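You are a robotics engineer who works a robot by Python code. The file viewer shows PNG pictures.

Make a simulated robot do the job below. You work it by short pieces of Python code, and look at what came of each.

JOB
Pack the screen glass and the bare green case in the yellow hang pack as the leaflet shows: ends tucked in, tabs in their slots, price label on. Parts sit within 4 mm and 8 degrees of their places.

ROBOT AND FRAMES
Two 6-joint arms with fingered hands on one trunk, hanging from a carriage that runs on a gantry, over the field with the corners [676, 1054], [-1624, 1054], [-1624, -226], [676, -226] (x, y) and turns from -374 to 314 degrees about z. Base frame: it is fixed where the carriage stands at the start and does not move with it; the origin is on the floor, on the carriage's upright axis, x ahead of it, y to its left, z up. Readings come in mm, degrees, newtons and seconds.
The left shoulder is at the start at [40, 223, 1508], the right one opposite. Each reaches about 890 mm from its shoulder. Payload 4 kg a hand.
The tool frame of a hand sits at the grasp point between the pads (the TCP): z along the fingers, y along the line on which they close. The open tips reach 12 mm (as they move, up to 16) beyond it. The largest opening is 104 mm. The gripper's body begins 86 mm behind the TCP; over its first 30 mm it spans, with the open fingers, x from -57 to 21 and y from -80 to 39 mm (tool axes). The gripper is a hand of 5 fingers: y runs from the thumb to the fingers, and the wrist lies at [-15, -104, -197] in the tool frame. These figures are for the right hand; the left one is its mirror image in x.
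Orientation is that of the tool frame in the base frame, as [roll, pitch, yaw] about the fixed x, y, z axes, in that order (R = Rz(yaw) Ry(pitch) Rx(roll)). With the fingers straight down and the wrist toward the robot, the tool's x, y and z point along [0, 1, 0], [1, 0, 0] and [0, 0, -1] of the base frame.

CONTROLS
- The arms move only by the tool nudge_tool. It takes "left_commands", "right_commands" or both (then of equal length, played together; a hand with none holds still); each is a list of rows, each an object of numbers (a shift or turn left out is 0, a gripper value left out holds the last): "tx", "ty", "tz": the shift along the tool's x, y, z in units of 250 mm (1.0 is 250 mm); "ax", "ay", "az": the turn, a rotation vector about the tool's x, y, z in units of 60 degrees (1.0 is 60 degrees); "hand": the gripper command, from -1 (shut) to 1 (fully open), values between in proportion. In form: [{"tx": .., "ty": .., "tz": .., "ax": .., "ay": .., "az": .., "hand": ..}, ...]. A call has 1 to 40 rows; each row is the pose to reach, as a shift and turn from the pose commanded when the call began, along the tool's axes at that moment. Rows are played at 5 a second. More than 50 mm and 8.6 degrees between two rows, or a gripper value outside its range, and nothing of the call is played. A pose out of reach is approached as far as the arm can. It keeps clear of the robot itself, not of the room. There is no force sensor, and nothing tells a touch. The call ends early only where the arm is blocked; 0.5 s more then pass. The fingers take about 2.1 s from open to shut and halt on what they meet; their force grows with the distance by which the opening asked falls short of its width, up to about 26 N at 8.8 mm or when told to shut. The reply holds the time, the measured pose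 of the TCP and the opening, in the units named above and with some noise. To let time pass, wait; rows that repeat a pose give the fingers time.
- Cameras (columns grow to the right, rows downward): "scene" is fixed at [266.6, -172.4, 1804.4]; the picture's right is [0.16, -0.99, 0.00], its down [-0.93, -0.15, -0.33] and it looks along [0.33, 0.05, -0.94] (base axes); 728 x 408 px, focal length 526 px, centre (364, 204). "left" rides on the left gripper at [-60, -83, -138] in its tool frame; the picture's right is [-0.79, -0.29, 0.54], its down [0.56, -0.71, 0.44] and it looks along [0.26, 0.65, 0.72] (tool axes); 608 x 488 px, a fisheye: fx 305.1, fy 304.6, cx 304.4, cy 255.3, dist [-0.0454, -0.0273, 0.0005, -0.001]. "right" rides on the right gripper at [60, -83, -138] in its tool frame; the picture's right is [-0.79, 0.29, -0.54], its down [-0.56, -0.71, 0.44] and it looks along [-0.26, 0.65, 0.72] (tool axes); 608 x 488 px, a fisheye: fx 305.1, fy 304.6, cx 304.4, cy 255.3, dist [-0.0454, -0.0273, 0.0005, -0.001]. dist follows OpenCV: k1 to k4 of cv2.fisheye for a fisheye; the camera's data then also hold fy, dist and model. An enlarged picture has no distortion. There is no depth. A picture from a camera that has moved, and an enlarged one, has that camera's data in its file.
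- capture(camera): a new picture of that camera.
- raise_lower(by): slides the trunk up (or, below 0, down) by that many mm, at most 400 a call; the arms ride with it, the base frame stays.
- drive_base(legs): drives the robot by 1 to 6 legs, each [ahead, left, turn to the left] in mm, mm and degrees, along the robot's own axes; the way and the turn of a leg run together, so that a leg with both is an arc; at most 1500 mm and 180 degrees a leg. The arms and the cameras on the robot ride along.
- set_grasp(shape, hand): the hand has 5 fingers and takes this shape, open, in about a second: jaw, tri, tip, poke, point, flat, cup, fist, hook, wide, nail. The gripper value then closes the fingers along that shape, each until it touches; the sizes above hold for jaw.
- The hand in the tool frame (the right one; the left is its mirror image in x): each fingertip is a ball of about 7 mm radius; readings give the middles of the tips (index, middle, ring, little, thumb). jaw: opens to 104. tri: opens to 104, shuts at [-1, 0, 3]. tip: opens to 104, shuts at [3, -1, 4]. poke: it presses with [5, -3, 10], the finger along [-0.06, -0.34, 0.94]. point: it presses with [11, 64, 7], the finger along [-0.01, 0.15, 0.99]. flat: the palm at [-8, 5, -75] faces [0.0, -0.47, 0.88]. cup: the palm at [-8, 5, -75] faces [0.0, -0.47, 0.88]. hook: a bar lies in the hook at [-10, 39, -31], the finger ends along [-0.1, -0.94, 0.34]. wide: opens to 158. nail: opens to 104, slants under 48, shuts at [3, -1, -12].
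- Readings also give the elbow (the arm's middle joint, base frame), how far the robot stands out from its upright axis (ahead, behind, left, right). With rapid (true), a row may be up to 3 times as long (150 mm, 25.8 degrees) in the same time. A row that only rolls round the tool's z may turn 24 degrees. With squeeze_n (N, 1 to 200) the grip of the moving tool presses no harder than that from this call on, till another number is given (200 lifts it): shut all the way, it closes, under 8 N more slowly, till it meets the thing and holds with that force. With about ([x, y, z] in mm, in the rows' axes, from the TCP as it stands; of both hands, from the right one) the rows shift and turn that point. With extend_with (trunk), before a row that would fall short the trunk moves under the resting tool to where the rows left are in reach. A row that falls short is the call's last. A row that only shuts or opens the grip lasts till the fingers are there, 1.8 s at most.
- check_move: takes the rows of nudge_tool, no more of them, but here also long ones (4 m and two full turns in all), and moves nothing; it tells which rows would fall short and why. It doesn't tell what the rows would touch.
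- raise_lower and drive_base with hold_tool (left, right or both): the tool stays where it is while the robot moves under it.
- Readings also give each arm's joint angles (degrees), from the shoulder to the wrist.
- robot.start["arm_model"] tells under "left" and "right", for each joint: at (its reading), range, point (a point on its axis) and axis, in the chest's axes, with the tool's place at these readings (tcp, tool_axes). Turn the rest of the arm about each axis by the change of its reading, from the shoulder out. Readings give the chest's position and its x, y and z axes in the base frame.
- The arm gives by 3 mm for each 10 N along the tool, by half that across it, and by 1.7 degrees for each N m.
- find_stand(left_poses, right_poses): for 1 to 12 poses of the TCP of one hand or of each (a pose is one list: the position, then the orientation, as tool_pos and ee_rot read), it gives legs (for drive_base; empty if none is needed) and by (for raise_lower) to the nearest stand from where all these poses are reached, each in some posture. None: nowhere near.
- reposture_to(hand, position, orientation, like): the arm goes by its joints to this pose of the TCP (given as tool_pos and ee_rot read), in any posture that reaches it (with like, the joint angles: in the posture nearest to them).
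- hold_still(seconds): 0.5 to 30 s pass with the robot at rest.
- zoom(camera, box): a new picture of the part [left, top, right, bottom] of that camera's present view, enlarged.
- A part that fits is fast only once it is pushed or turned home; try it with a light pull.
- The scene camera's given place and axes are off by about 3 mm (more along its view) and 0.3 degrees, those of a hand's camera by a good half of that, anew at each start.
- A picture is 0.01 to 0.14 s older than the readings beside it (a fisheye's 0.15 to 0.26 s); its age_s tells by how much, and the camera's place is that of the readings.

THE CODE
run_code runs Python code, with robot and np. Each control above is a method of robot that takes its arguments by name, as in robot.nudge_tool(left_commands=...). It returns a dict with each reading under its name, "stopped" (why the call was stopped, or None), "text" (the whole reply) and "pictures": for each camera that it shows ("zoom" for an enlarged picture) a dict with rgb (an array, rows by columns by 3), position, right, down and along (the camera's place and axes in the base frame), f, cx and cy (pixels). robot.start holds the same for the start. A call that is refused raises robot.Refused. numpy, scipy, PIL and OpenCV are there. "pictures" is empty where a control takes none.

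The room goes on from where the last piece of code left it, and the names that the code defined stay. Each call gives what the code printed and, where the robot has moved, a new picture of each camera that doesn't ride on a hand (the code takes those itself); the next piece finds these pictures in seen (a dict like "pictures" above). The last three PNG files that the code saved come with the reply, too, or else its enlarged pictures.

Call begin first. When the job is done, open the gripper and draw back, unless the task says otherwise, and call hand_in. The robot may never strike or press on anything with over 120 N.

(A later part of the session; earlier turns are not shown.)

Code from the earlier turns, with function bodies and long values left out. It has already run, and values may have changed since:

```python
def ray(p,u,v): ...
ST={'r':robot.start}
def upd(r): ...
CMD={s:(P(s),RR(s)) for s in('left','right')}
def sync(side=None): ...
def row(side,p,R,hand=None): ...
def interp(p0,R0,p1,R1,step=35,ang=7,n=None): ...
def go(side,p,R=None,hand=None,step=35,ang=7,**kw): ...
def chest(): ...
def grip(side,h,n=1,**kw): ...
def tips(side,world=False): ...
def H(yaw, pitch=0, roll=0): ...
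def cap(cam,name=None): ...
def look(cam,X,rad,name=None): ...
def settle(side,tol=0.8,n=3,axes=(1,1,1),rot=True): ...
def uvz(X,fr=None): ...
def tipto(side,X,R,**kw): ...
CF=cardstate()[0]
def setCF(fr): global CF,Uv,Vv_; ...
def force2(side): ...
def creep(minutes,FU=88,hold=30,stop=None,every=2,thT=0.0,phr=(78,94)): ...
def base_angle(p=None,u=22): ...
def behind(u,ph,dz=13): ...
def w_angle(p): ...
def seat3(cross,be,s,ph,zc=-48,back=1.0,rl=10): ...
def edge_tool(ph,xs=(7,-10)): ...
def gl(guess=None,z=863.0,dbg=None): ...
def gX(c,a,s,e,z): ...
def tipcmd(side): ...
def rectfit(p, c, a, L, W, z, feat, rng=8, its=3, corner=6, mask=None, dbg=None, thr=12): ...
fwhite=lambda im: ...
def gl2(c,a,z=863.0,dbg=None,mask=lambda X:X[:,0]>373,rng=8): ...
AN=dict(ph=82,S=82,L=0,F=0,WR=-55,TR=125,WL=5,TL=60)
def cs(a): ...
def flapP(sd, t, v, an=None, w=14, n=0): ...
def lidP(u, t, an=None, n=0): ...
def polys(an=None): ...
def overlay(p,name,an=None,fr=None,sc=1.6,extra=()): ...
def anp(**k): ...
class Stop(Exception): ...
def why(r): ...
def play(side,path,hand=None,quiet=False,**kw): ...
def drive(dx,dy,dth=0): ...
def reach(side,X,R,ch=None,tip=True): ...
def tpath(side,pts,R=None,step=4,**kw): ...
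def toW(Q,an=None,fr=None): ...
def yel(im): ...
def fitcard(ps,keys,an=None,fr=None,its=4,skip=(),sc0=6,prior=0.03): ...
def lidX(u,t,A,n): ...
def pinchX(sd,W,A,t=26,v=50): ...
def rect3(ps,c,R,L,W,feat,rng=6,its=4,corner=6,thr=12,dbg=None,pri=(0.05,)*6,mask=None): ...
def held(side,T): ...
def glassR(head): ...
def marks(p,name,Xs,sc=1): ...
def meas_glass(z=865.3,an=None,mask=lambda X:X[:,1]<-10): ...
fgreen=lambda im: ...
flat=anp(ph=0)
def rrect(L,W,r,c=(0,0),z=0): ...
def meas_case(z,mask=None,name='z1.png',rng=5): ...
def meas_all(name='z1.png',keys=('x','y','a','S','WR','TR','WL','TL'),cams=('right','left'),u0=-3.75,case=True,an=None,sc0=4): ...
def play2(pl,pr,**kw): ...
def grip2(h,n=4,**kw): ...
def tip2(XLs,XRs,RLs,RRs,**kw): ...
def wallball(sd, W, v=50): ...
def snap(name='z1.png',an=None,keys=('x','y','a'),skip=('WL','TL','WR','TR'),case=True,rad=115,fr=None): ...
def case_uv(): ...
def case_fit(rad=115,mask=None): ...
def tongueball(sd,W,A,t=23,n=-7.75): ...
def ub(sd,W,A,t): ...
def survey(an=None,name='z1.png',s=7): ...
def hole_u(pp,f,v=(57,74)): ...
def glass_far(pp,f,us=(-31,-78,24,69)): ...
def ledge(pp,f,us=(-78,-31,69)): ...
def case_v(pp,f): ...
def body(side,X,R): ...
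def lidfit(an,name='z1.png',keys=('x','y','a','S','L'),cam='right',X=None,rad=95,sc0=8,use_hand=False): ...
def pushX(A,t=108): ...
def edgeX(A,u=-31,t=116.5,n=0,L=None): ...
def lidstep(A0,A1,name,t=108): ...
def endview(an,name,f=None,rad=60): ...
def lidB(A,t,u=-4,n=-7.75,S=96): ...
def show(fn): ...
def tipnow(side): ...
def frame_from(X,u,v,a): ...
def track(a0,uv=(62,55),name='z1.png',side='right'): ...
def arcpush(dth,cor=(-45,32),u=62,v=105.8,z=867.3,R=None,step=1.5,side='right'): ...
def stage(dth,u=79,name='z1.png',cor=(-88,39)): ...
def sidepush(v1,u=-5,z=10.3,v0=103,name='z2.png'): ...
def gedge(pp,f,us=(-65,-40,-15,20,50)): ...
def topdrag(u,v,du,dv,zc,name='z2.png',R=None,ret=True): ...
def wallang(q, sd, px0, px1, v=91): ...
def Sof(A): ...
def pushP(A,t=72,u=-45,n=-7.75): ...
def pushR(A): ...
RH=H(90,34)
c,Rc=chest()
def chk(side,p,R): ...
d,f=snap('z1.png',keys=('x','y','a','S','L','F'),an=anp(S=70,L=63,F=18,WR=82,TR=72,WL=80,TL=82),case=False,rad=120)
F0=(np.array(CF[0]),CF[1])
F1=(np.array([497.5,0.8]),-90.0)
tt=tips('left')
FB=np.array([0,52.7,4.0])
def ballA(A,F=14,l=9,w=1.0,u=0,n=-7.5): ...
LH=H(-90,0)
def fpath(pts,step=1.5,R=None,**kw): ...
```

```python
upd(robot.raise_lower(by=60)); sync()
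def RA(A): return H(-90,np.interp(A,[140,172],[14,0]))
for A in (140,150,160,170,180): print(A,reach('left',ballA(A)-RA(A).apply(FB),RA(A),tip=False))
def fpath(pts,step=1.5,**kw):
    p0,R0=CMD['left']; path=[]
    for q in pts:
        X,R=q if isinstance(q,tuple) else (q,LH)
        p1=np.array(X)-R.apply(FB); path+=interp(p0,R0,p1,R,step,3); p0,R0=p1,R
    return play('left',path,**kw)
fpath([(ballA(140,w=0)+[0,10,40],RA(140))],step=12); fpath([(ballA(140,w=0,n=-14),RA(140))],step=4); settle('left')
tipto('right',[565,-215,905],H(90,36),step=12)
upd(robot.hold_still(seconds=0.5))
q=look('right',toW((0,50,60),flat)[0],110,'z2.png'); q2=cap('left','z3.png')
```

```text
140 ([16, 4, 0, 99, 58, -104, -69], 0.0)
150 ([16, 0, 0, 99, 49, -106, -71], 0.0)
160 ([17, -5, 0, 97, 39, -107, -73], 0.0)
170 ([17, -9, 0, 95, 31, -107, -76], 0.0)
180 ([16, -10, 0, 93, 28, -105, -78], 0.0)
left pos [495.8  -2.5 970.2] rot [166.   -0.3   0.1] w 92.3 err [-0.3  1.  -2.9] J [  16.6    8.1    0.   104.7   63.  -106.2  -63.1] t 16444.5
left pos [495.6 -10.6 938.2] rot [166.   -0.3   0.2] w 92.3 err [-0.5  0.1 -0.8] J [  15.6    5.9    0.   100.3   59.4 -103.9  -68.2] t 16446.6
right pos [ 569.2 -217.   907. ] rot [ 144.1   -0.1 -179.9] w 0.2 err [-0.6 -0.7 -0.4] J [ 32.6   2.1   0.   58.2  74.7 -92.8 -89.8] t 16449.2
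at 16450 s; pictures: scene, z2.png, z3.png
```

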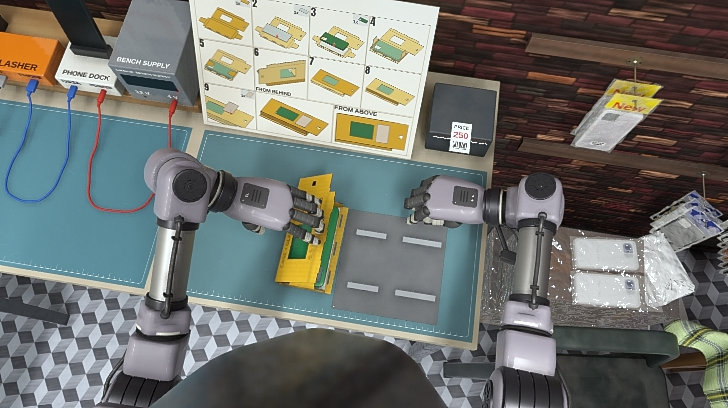

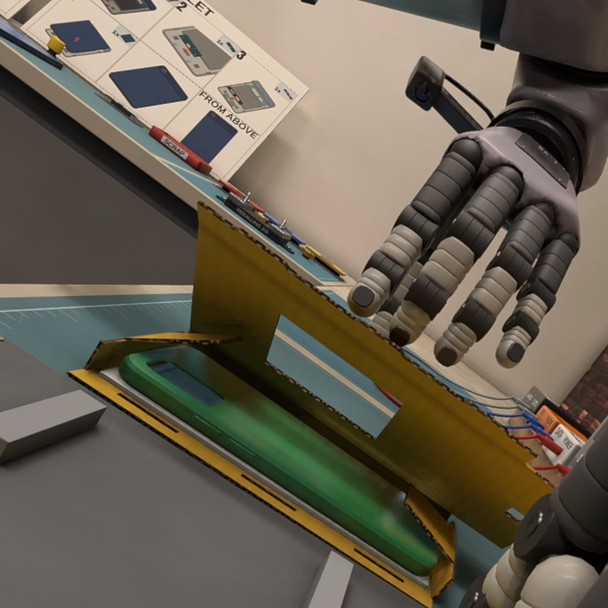

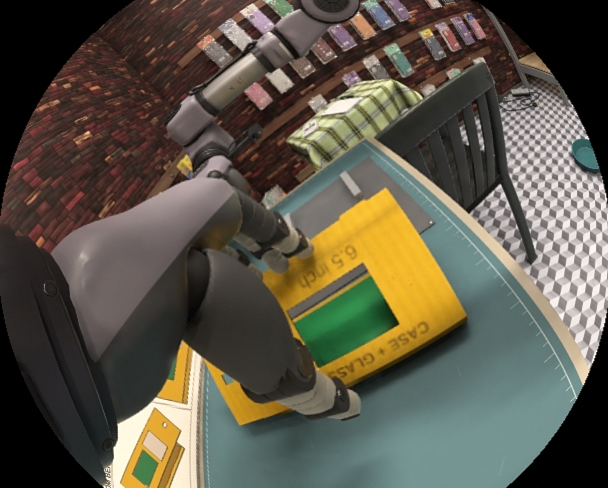

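```python
pts=[(ballA(A,w=np.clip((A-141)/20,0,1)),RA(A)) for A in (140,144,148,152,156,160,164,168)]
fpath(pts,step=1.8); upd(robot.hold_still(seconds=0.5))
print(uvz(tips('left',True),F1).round(1).tolist())
q=look('right',toW((0,95,25),flat,F1)[0],70,'z2.png'); q2=look('left',toW((0,50,20),flat,F1)[0],90,'z3.png')
d,f=snap('z1.png',keys=('x','y','a','S','L'),an=anp(S=86,L=82,F=16),case=False,rad=120,fr=F1)
```

```text
left pos [498.2 -43.9 904.1] rot [178.1   0.2   0.2] w 92.2 err [ 0.7  0.1 -1. ] J [  16.6   -8.3    0.    95.6   32.4 -106.7  -75.2] t 16456.4
[[9.4, 96.4, 900.8], [-10.7, 96.7, 902.0], [-32.5, 98.0, 905.3], [-55.5, 92.9, 921.1], [-0.4, -8.1, 899.4]]
fit [497.7   4. ] -91.47 {'ph': 0.0, 'S': 85.2, 'L': 83.2, 'F': 16.0, 'WR': 82.0, 'TR': 72.0, 'WL': 80.0, 'TL': 82.0, 'tilt': 0.0} n 76 med 0.27
at 16457 s; pictures: scene, z2.png, z3.png, z1.png
```

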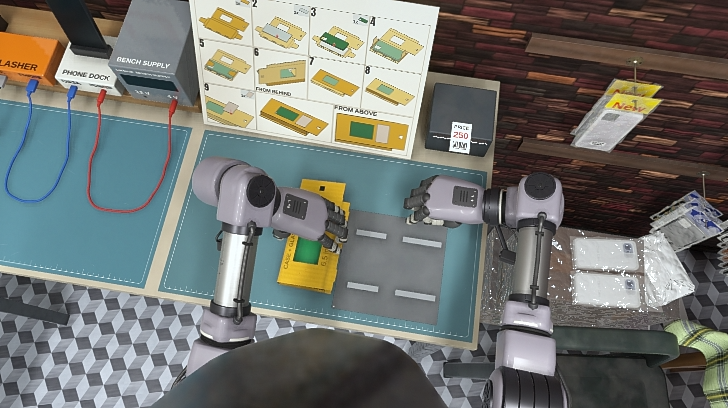

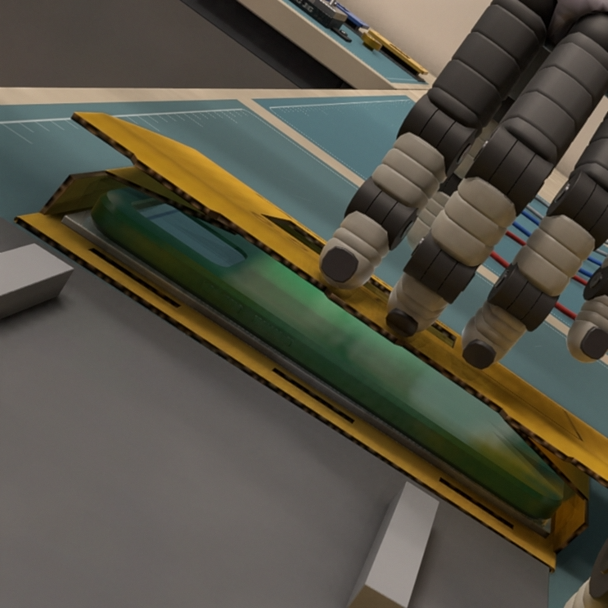

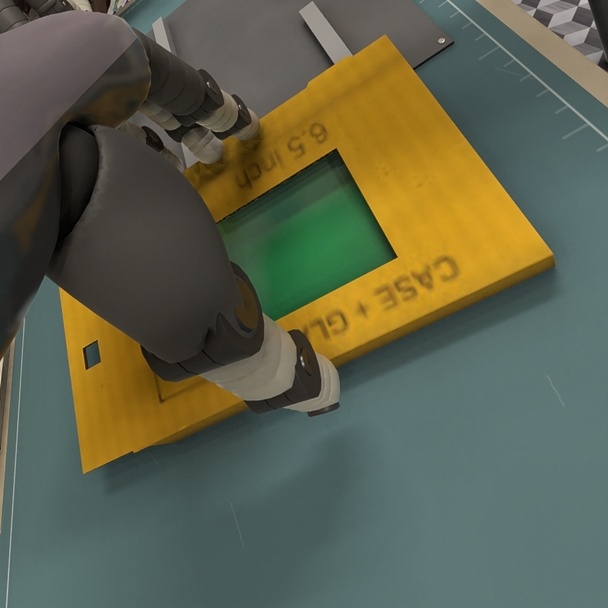

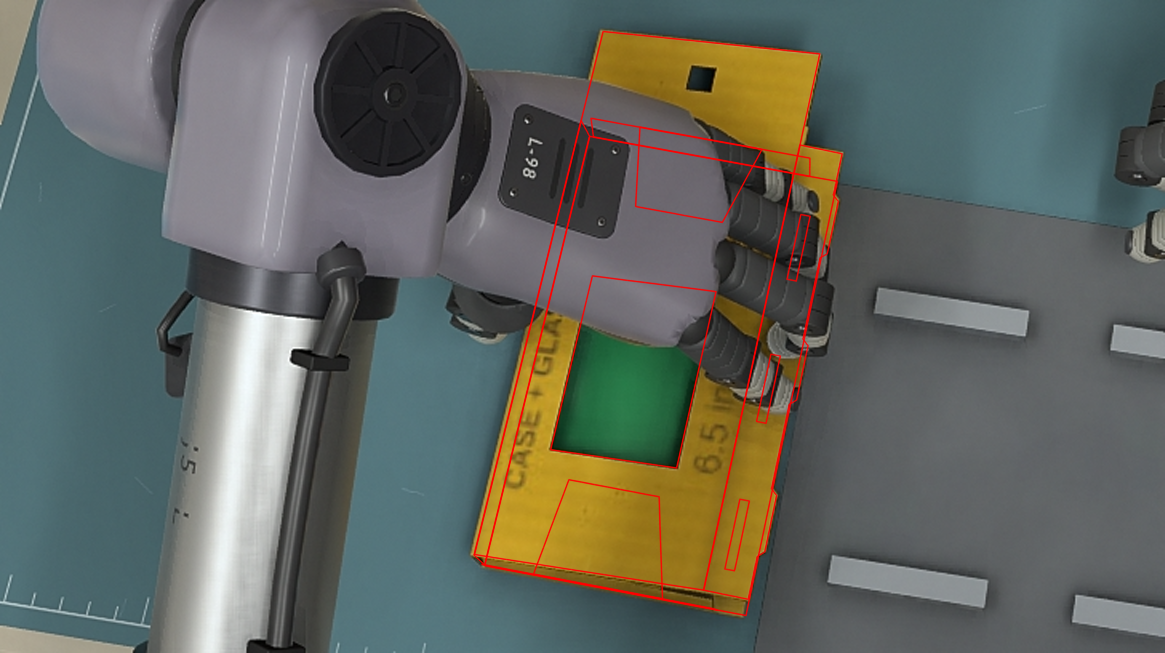

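```python
setCF(f); LH=H(-91.3,0)
W=lambda v,z,u=0: toW((u,v,z),flat)[0]
fpath([W(101.3,32),W(102.3,26),W(102.6,20),W(102.6,13.5)],step=1.0); upd(robot.hold_still(seconds=0.5))
print(uvz(tips('left',True)).round(1).tolist())
q=look('right',toW((0,98,10),flat)[0],95,'z2.png'); q2=look('left',toW((20,50,12),flat)[0],90,'z3.png')
d,f=snap('z1.png',keys=('x','y','a','S','F'),an=anp(S=89,L=91,F=42),case=False,rad=120)
```

```text
left pos [498.2 -45.4 882.2] rot [179.3   0.   -1.4] w 90.6 err [2.  0.5 3.2] J [  16.5   -9.     0.    91.6   30.  -104.5  -79. ] t 16463.1
[[8.1, 101.7, 878.4], [-12.1, 101.9, 879.1], [-33.5, 103.1, 882.3], [-56.4, 98.4, 898.3], [-1.6, -3.1, 878.6]]
fit [497.9   3.8] -91.88 {'ph': 0.0, 'S': 87.6, 'L': 91.0, 'F': 26.2, 'WR': 82.0, 'TR': 72.0, 'WL': 80.0, 'TL': 82.0, 'tilt': 0.0} n 58 med 0.16
at 16464 s; pictures: scene, z2.png, z3.png, z1.png
```

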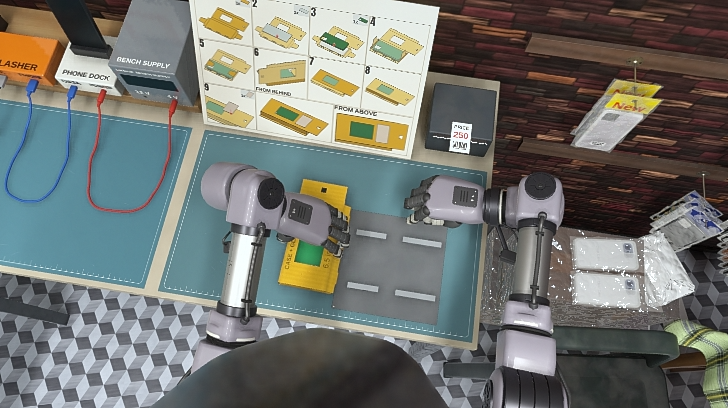

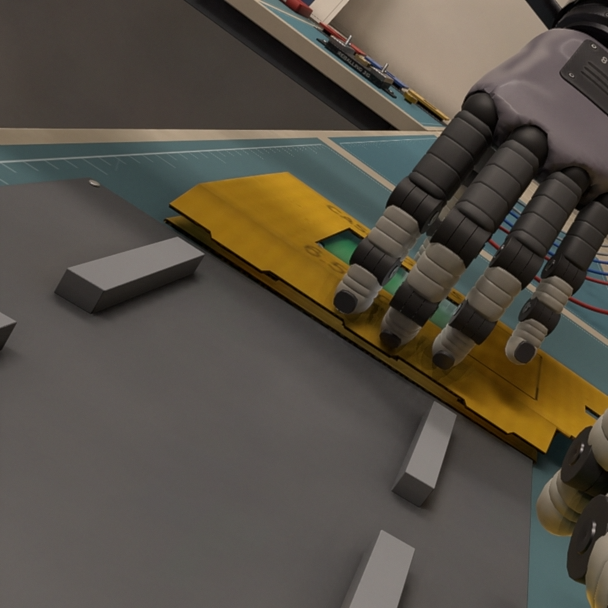

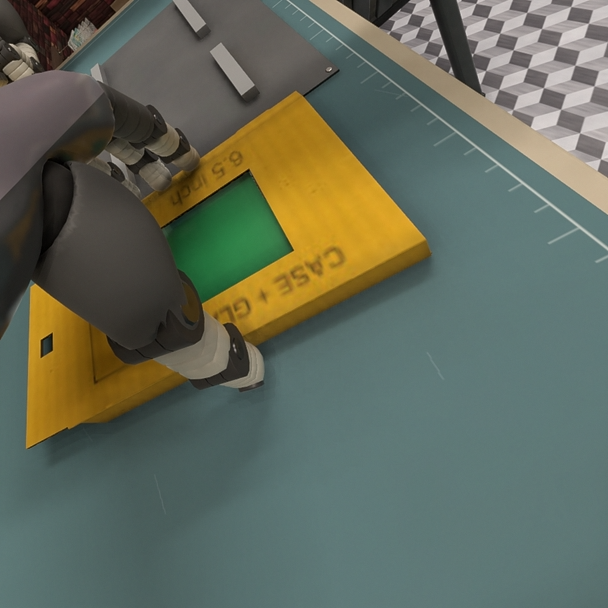

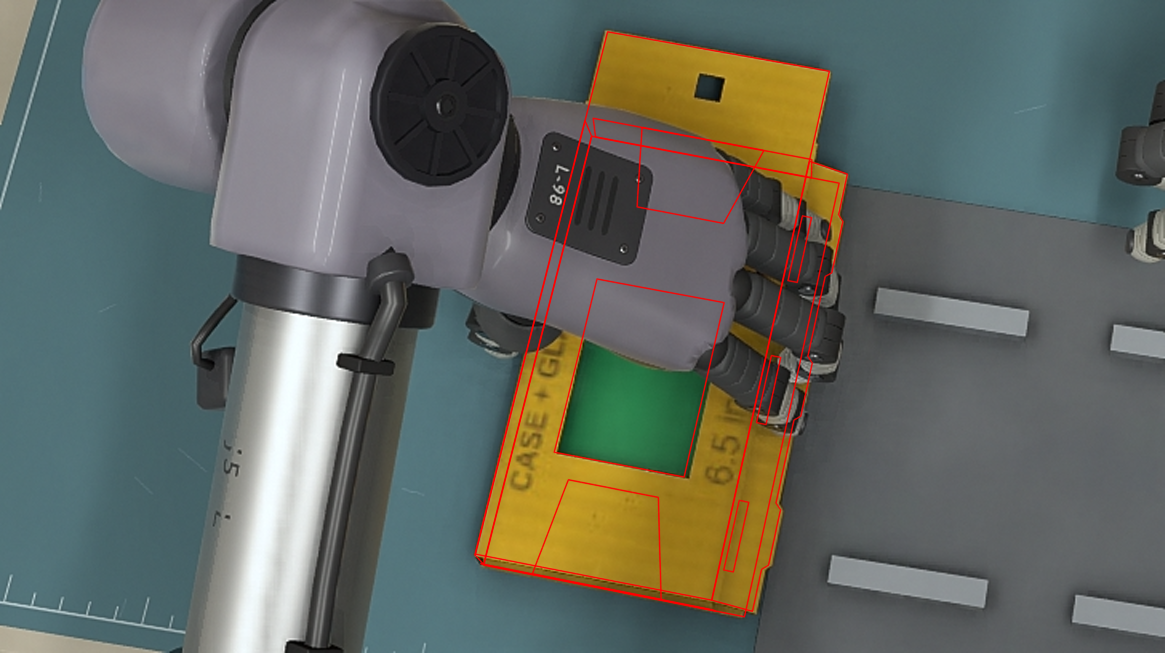

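```python
fpath([W(102.8,8.5)],step=0.7); upd(robot.hold_still(seconds=0.5))
print(uvz(tips('left',True)).round(1).tolist())
q=look('right',toW((0,98,10),flat)[0],95,'z2.png'); q2=look('left',toW((60,80,10),flat)[0],45,'z3.png')
d,f=snap('z1.png',keys=('x','y','a','S','F'),an=anp(S=89,L=91,F=48),case=False,rad=120)
```

```text
left pos [498.7 -46.9 877.4] rot [179.1  -0.1  -1.4] w 89.6 err [ 2.5 -0.8  3.4] J [  16.6   -8.9    0.    90.8   30.3 -103.7  -79.4] t 16465.3
[[6.8, 103.9, 873.7], [-12.4, 103.9, 874.3], [-34.0, 104.1, 877.7], [-57.0, 99.3, 893.7], [-2.5, -3.2, 873.8]]
fit [498.    4.3] -91.79 {'ph': 0.0, 'S': 87.9, 'L': 91.0, 'F': 28.9, 'WR': 82.0, 'TR': 72.0, 'WL': 80.0, 'TL': 82.0, 'tilt': 0.0} n 61 med 0.17
at 16466 s; pictures: scene, z2.png, z3.png, z1.png
```

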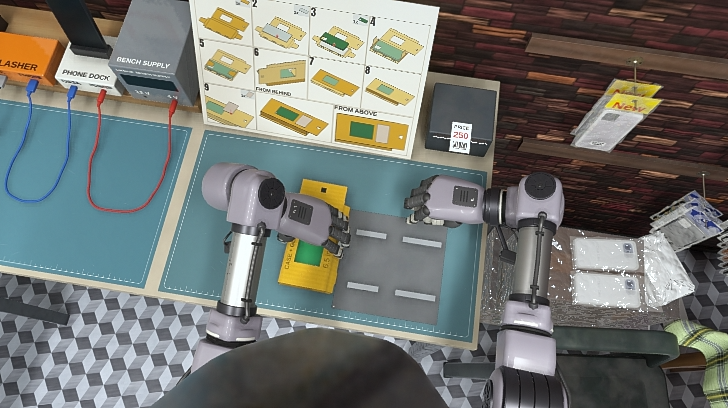

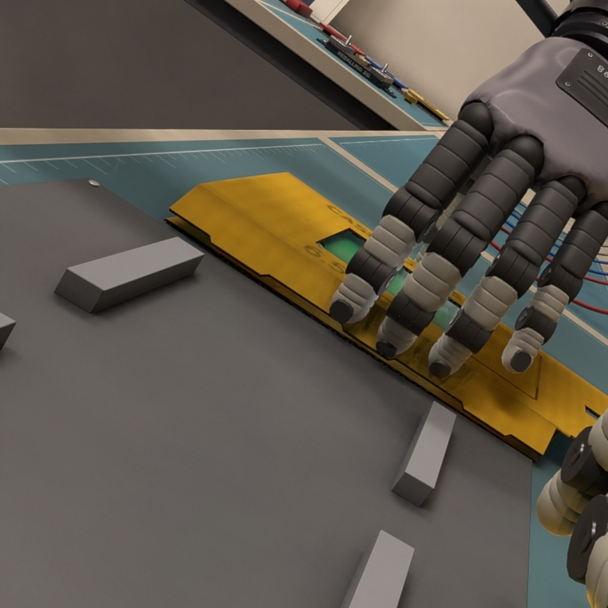

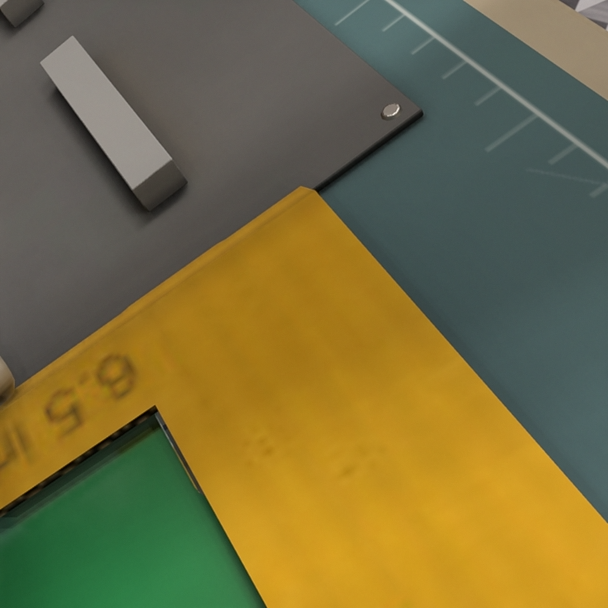

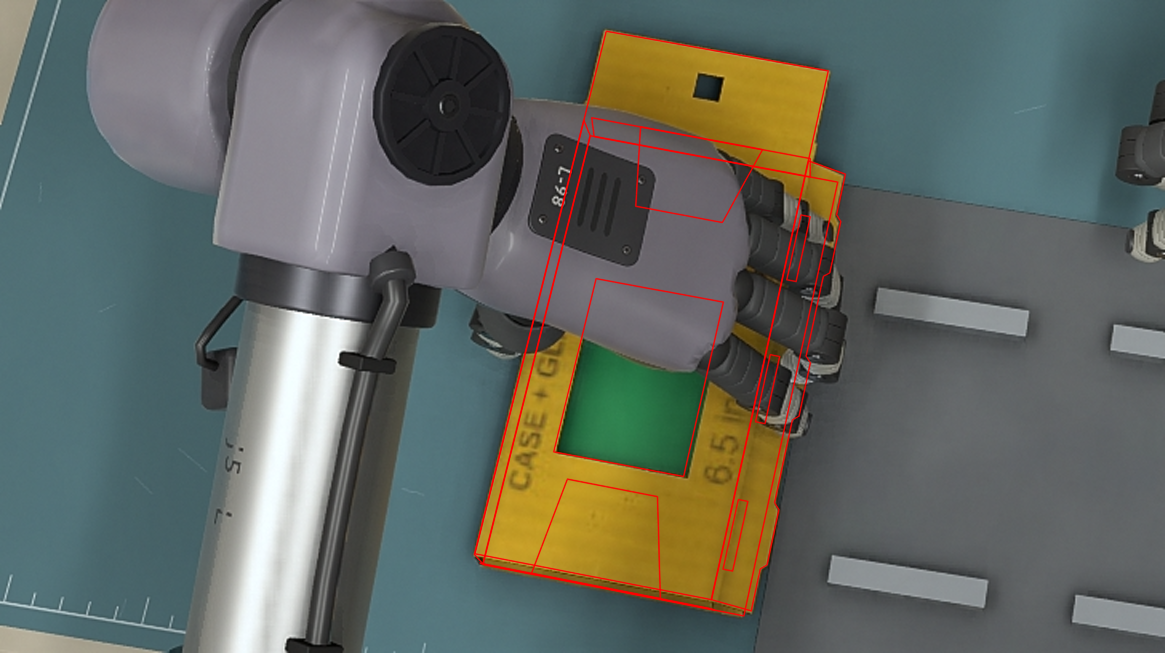

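```python
setCF(f)
qa=look('right',toW((70,98,8),flat)[0],28,'z1.png'); qb=look('right',toW((-76,98,8),flat)[0],24,'z2.png')
def onu(q,px,u):
    o,dd=ray(q,*px); a=uvz(o); b=uvz(o+dd)-a; return (a+b*(u-a[0])/b[0]).round(1)
overlay(qa,'z3.png',anp(S=88,L=92,F=40,WR=90,TR=90,WL=82,TL=98),CF,sc=1.5)
```

```text
at 16466 s; pictures: z1.png, z2.png, z3.png
```

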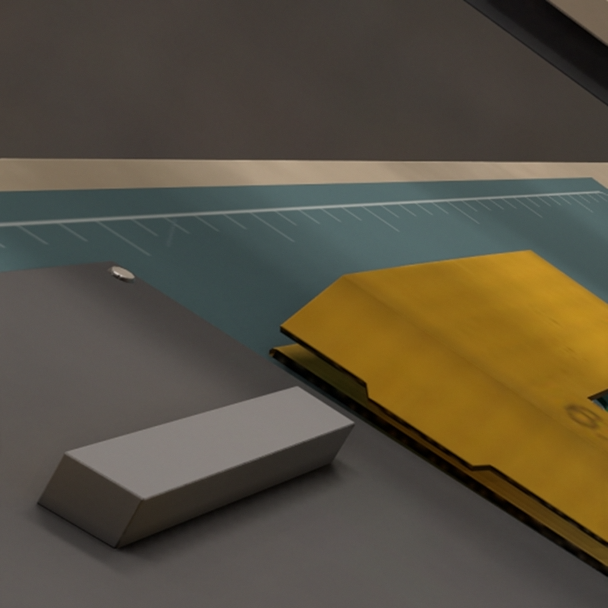

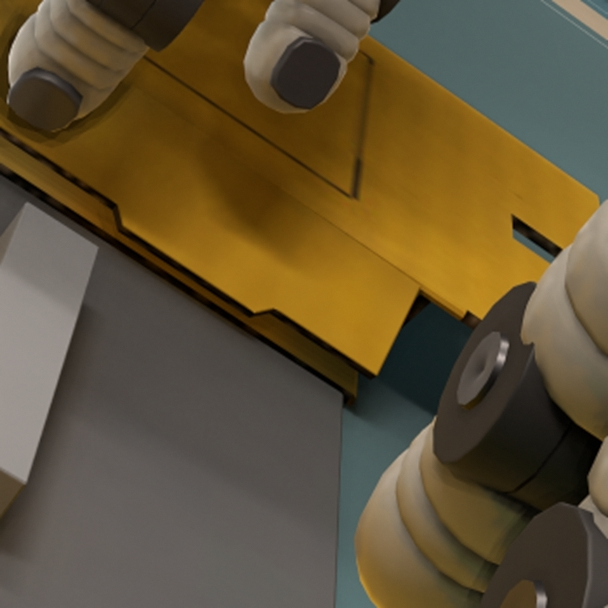

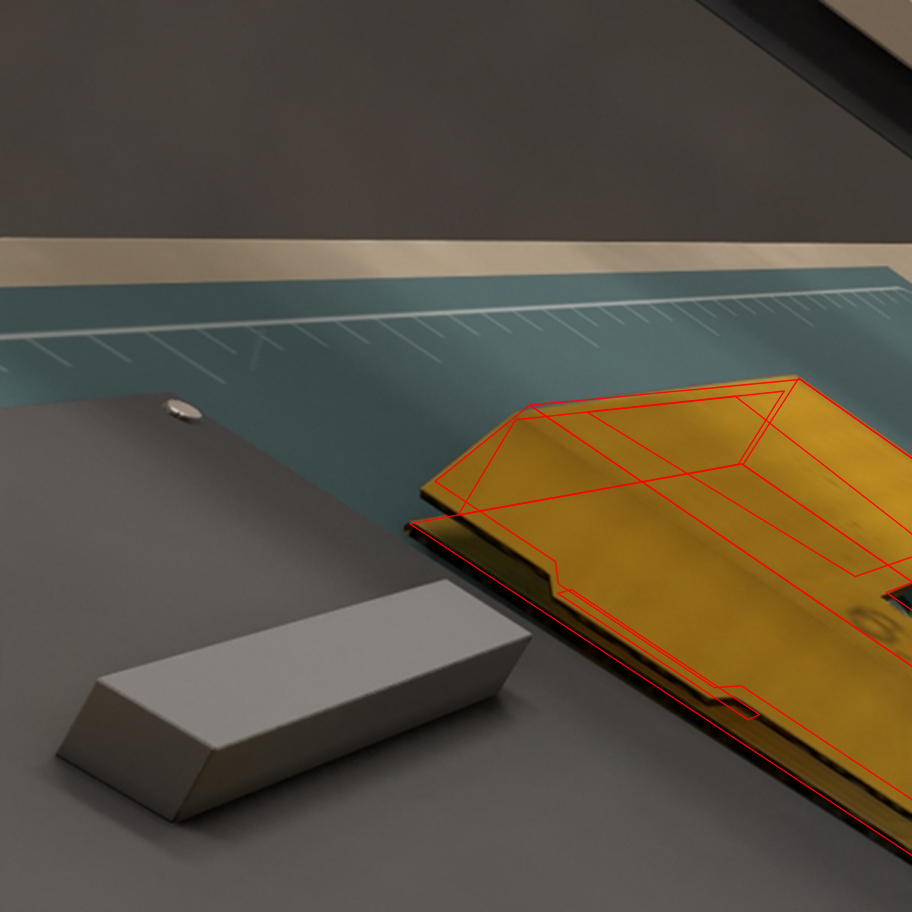

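```python
fpath([W(102.8,13),W(102.8,15.5)],step=0.8)
fpath([W(108.0,15.5)],step=0.7); upd(robot.hold_still(seconds=0.5))
print(uvz(tips('left',True)).round(1).tolist())
qa=look('right',toW((70,98,8),flat)[0],28,'z2.png'); q2=look('left',toW((10,5,12),flat)[0],40,'z3.png')
d,f=snap('z1.png',keys=('x','y','a','S','F'),an=anp(S=92,L=88,F=25),case=False,rad=120)
```

```text
left pos [497.3 -45.5 881.4] rot [179.7  -0.1  -1.3] w 92.7 err [1.3 0.3 0.4] J [  16.4   -9.2    0.    91.8   29.4 -104.5  -79. ] t 16468.3
left pos [496.6 -50.2 882.7] rot [179.8   0.   -1.3] w 93.0 err [0.8 0.8 1.7] J [  16.6   -9.9    0.    91.5   28.7 -104.6  -79. ] t 16470.2
[[8.6, 106.7, 878.1], [-10.9, 105.9, 878.8], [-30.5, 101.3, 882.6], [-53.8, 100.5, 897.1], [-0.6, 2.2, 880.0]]
fit [497.7   3.2] -92.14 {'ph': 0.0, 'S': 89.3, 'L': 88.0, 'F': 33.8, 'WR': 82.0, 'TR': 72.0, 'WL': 80.0, 'TL': 82.0, 'tilt': 0.0} n 57 med 0.26
at 16471 s; pictures: scene, z2.png, z3.png, z1.png
```

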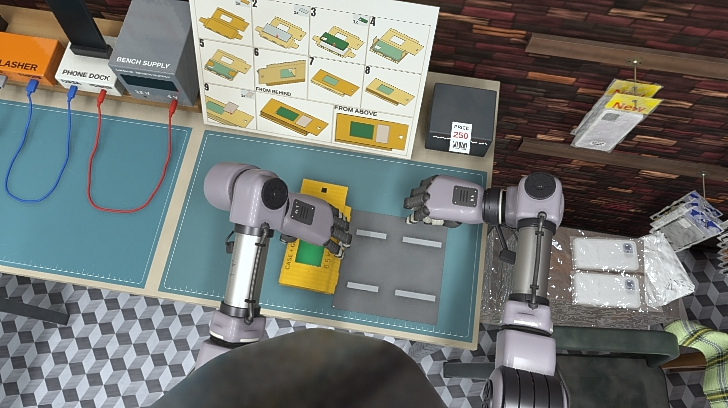

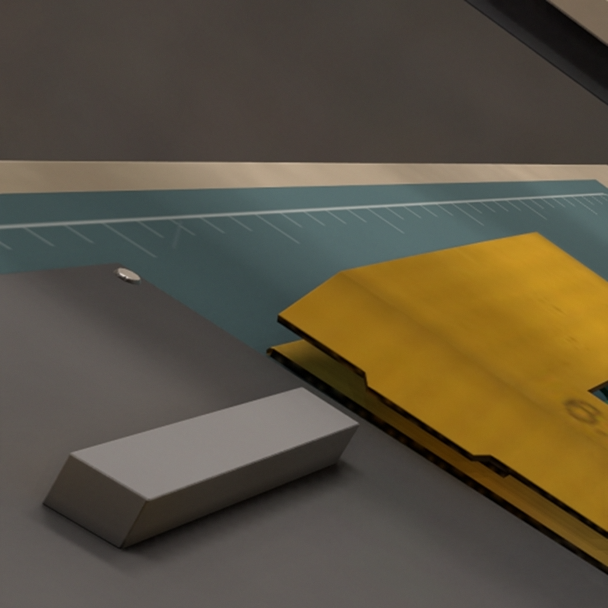

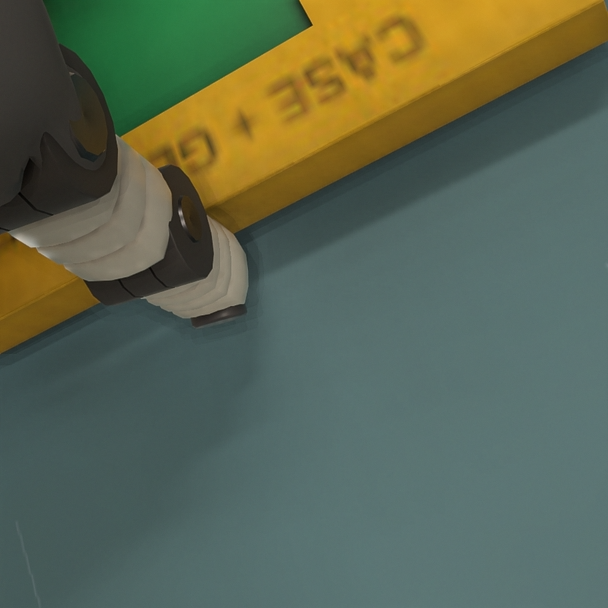

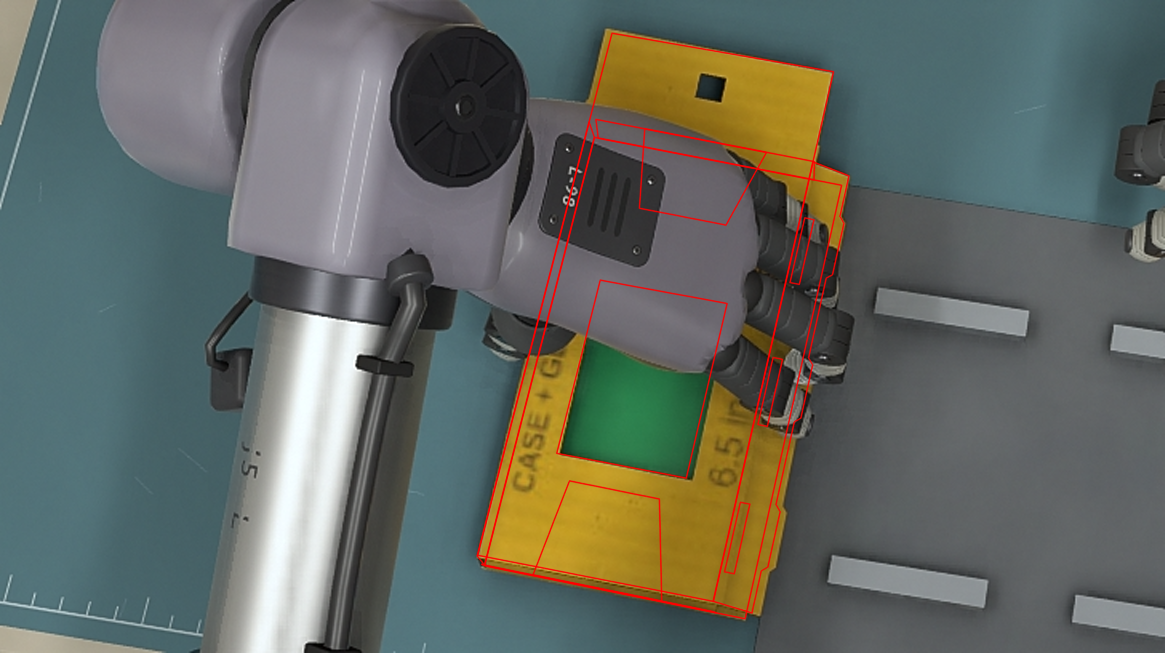

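```python
fpath([W(104,14.5)],step=0.8)
grip('left',0.82,2)
FB=np.array([0,55.0,4.0])
F0=(np.array(CF[0]),CF[1]); F1=F0
fpath([W(103,19),W(102,24)],step=0.8)
pts=[(ballA(A,F=24,w=0),RA(A)) for A in (174,170,166,162,158,154,150,146,142,138,134,130)]
fpath(pts,step=1.8); fpath([(ballA(128,F=24,w=0,n=-35),RA(130))],step=4)
fpath([(ballA(128,F=24,w=0,n=-35)+[0,110,20],H(-90,25))],step=12)
upd(robot.hold_still(seconds=2))
q=look('right',toW((0,50,55),flat)[0],115)
ps=look('scene',toW((-10,40,30),flat)[0],125)
d,f=fitcard([ps],['x','y','a','S','L','F'],an=anp(S=70,L=68,F=22),skip=('WL','TL','WR','TR'))
overlay(ps,'z1.png',d,f); overlay(q,'z2.png',d,f,sc=1.5)
```

```text
left pos [496.8 -49.1 881.8] rot [179.6  -0.1  -1.2] w 93.1 err [ 0.9 -2.1  1.8] J [  16.4   -9.4    0.    91.8   29.3 -104.4  -78.9] t 16472.2
left pos [497.1 -42.2 889.2] rot [-179.9    0.1   -1.4] w 92.4 err [ 1.   0.5 -0.3] J [  16.6   -9.1    0.    93.2   29.5 -106.   -78.2] t 16476.2
left pos [496.1   0.9 942.7] rot [166.3  -0.1   0.2] w 94.5 err [-0.   1.3  0.3] J [  15.7    7.8    0.   100.5   61.3 -104.   -67.5] t 16485.9
left pos [495.8  16.5 967.2] rot [166.1   0.    0. ] w 94.5 err [-0.8  1.  -1.3] J [  16.5   11.3    0.   103.7   65.8 -105.2  -63.6] t 16488.0
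left pos [495.3 124.5 978.2] rot [155.2  -0.3   0.1] w 94.5 err [-1.3  1.8 -0.2] J [ 16.4  33.5   0.   91.2  96.1 -96.2 -73.9] t 16490.3
fit [497.4  12.1] -91.7 {'ph': 0.0, 'S': 70.3, 'L': 71.0, 'F': 21.1, 'WR': 82.0, 'TR': 72.0, 'WL': 80.0, 'TL': 82.0, 'tilt': 0.0} n 90 med 0.19
at 16492 s; pictures: scene, z1.png, z2.png
```

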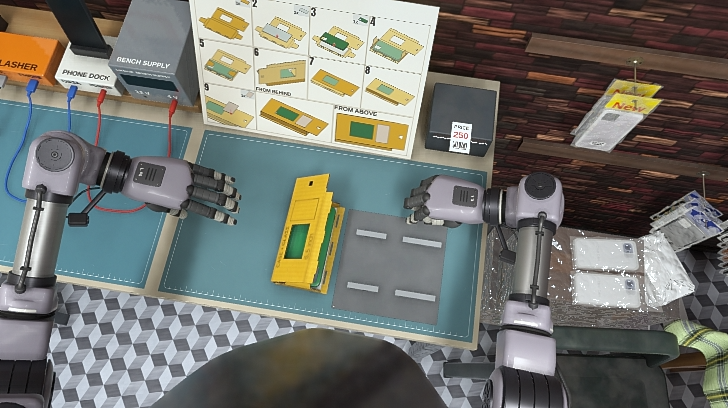

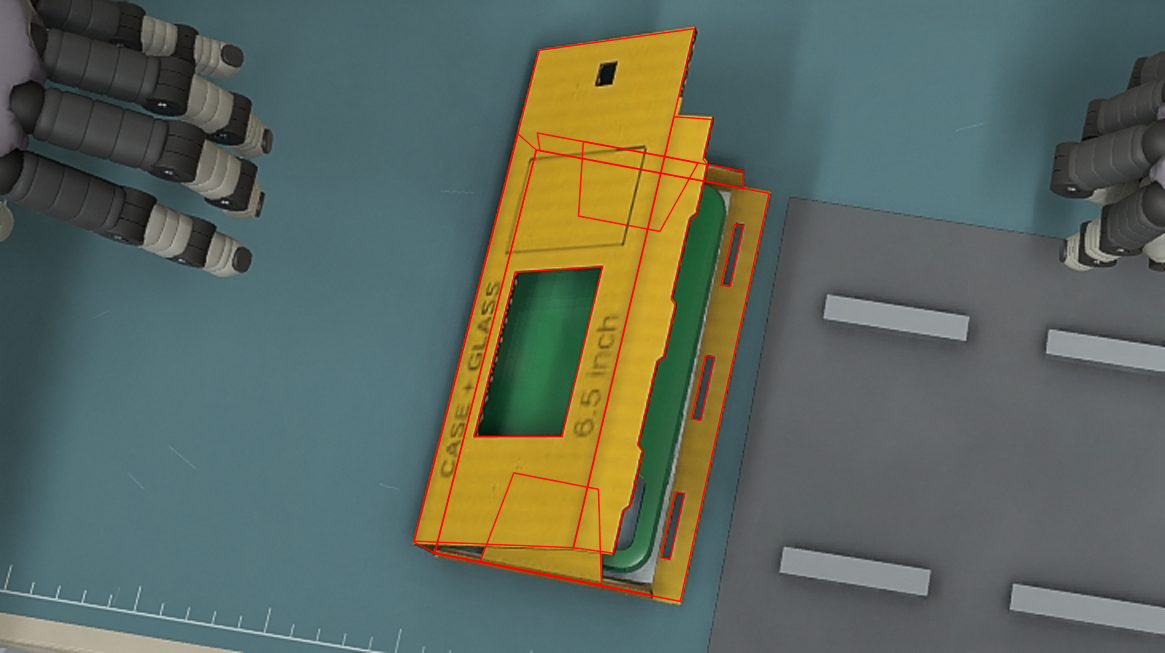

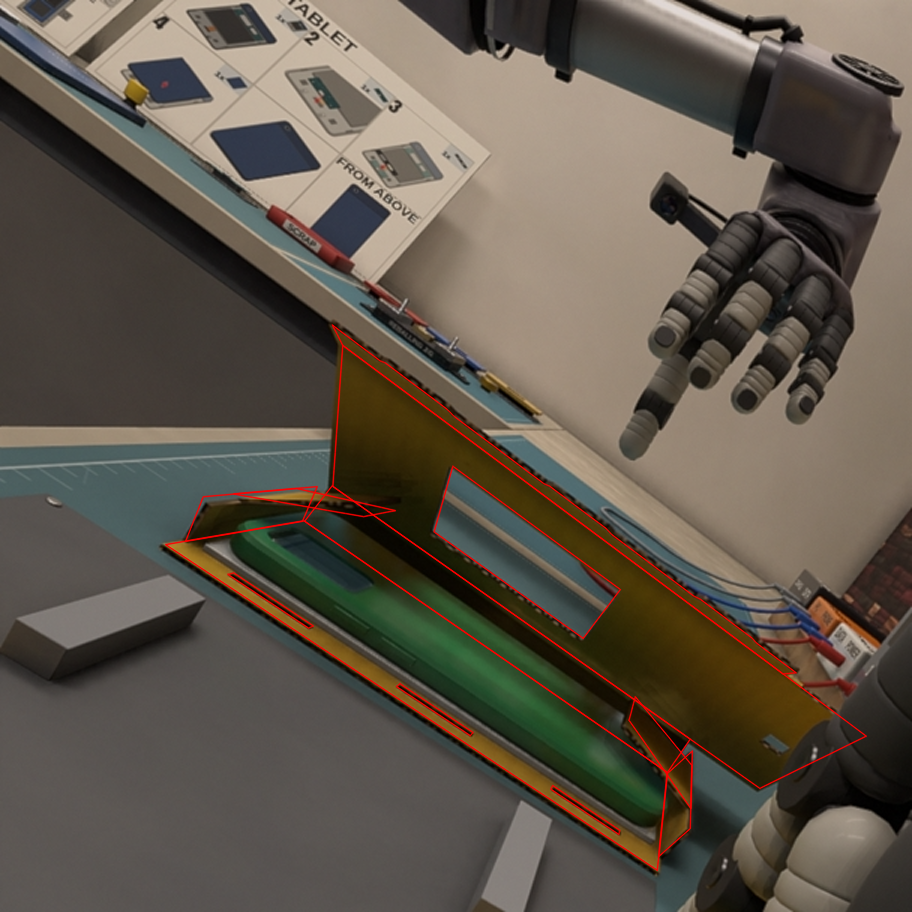

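```python
setCF(f); AN.update(d)
grip('left',1.0,3,squeeze_n=20); tt=tips('left'); print(tt.round(1).tolist())
UT=-31
tip=lidP(UT,116.5); hl=lidP(UT,16.5); dv=tip-hl; ang=np.degrees(np.arctan2(dv[2],dv[1])); print(tip,hl,ang)
e=lambda a: np.array([0,np.cos(np.radians(a)),np.sin(np.radians(a))])
Bf=tip+7*e(ang+10); Bt=hl+[0,-0.5,0.3]-7.5*e(ang); dd=Bf-Bt; pit=np.degrees(np.arctan2(dd[2],dd[1]))+1.0; print(Bf,Bt,np.linalg.norm(dd),pit)
LH=H(CF[1],pit)
mid=toW((Bf+Bt)/2,flat)[0]; PT=mid-LH.apply([0,-1,2.8]); print(reach('left',PT,LH,tip=False))
go('left',PT-LH.apply([0,0,45]),LH,step=10); go('left',PT-LH.apply([0,0,12]),LH,step=4); settle('left'); go('left',PT,LH,step=1.5); settle('left')
upd(robot.hold_still(seconds=0.5)); print(uvz(tips('left',True)).round(1).tolist())
q=look('right',toW(tip,flat)[0],45,'z2.png'); q2=look('left',toW((-15,40,45),flat)[0],85,'z3.png')
d,f=snap('z1.png',keys=('x','y','a','S'),case=False,rad=120)
```

```text
[[-10.3, 56.1, 4.1], [10.4, 58.9, 3.8], [31.6, 58.5, -0.1], [55.3, 55.3, -17.8], [-0.1, -59.9, 1.0]]
[-31.   82.1  73.1] [-31.    1.4  15.5] 35.49033496513566
[-31.   87.1  78.1] [-31.   -5.2  11.5] 113.74806032979687 36.83335715431016
([23, 11, 0, 73, 84, -95, -86], 0.0)
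left pos [528.1   0.1 945.9] rot [143.3  -0.1  -1.8] w 96.8 err [0.1 2.  0.8] J [ 22.1  15.4   0.   78.7  89.2 -96.5 -80.2] t 16501.2
left pos [527.  -20.5 916.8] rot [143.3  -0.1  -1.7] w 96.8 err [-0.5  1.2 -1.9] J [ 22.4  11.9   0.   74.4  85.3 -95.5 -84.2] t 16503.7
left pos [527.9 -28.8 910.3] rot [143.1  -0.1  -1.8] w 96.8 err [0.7 0.  1.2] J [ 22.6  10.7   0.   72.9  84.1 -95.1 -85.5] t 16507.0
[[-20.4, 88.9, 941.7], [-41.6, 90.3, 941.8], [-62.8, 87.6, 944.7], [-86.5, 74.5, 957.0], [-31.4, -6.6, 872.8]]
fit [497.2  12.2] -91.83 {'ph': 0.0, 'S': 69.6, 'L': 71.0, 'F': 21.1, 'WR': 82.0, 'TR': 72.0, 'WL': 80.0, 'TL': 82.0, 'tilt': 0.0} n 73 med 0.23
at 16509 s; pictures: scene, z2.png, z3.png, z1.png
```

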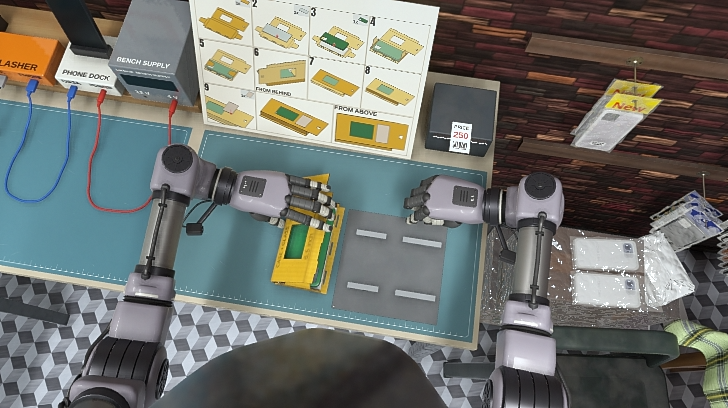

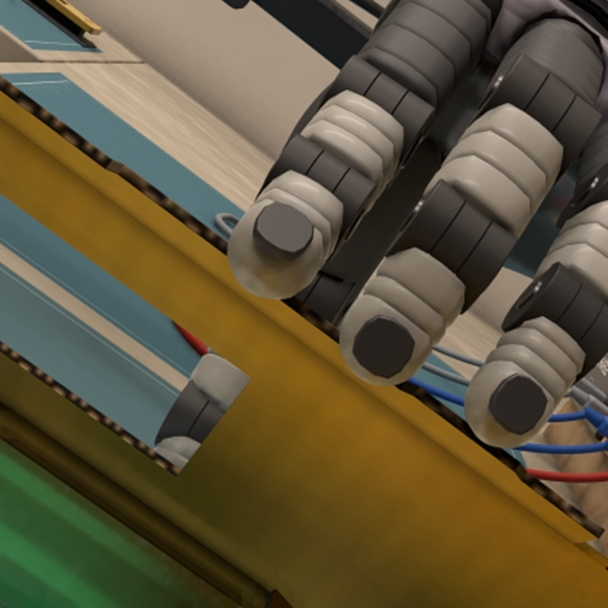

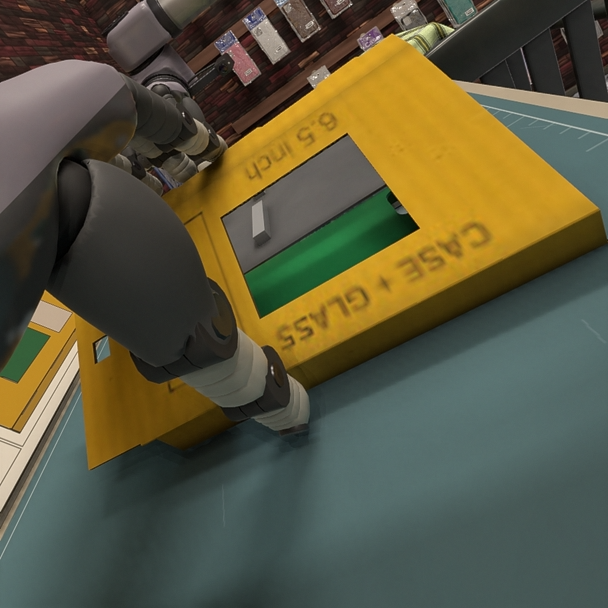

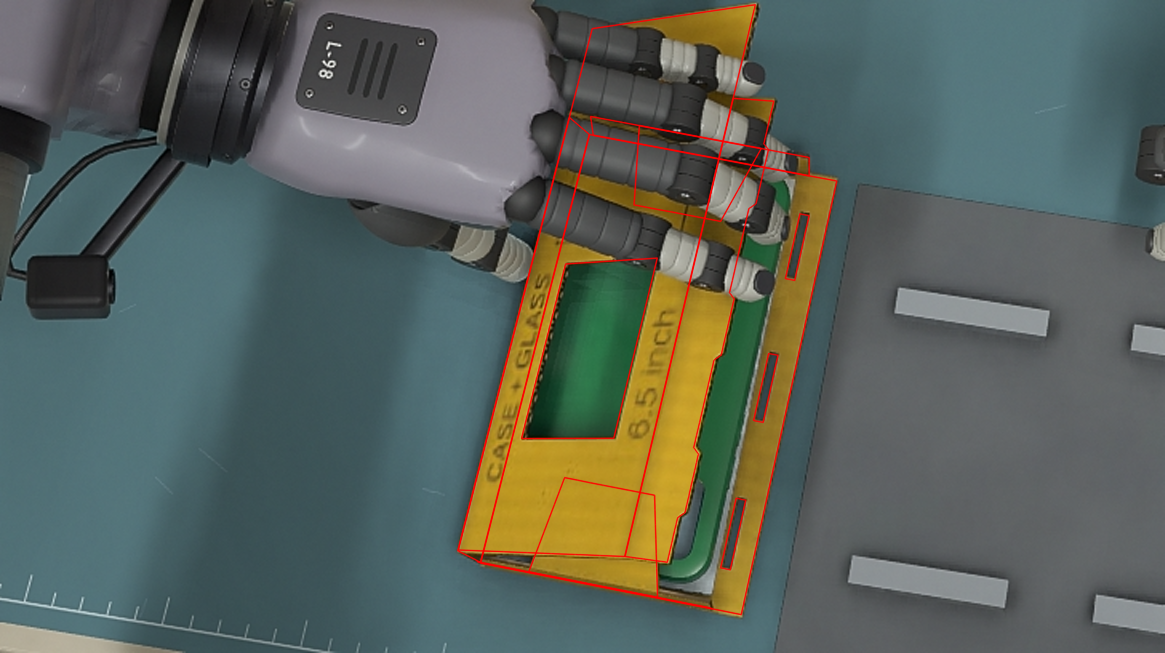

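```python
go('left',PT+LH.apply([0,0,1.0]),LH,step=1.5)
HH=[1.0]
def sq(h,shift,dz=0,n=2):
    p,R=CMD['left']; p1=p+R.apply([0,shift,dz]); play('left',[(p1,R,h)]*n,quiet=True); HH[0]=h
    print(h,ST['r']['left_grip_width'],uvz(tips('left',True))[[0,1,2,4]].round(1).tolist())
sq(0.9,0.3); sq(0.83,-1.5); sq(0.76,-1.7)
upd(robot.hold_still(seconds=0.5))
q=look('right',toW((-10,70,55),flat)[0],80,'z2.png'); q2=look('left',toW((20,50,45),flat)[0],85,'z3.png')
d,f=snap('z1.png',keys=('x','y','a','S','L','F'),an=anp(F=40),case=False,rad=120)
```

```text
left pos [525.7 -28.6 908.1] rot [143.2  -0.2  -1.7] w 98.0 err [-1.5  0.8 -0.2] J [ 22.3  10.7   0.   73.1  84.  -95.  -85.6] t 16511.6
0.9 96.6 [[-18.5, 88.4, 938.9], [-39.7, 88.8, 937.5], [-60.4, 87.5, 941.2], [-29.4, -5.3, 869.6]]
0.83 99.5 [[-19.1, 86.3, 938.0], [-39.9, 86.7, 938.2], [-60.9, 84.2, 941.1], [-29.8, -5.4, 872.1]]
0.76 90.8 [[-20.5, 81.7, 931.9], [-40.8, 82.5, 932.1], [-60.2, 78.6, 936.0], [-30.5, 0.8, 873.2]]
fit [493.    0.7] -90.56 {'ph': 0.0, 'S': 75.7, 'L': 68.7, 'F': 24.0, 'WR': 82.0, 'TR': 72.0, 'WL': 80.0, 'TL': 82.0, 'tilt': 0.0} n 65 med 0.32
at 16515 s; pictures: scene, z2.png, z3.png, z1.png
```

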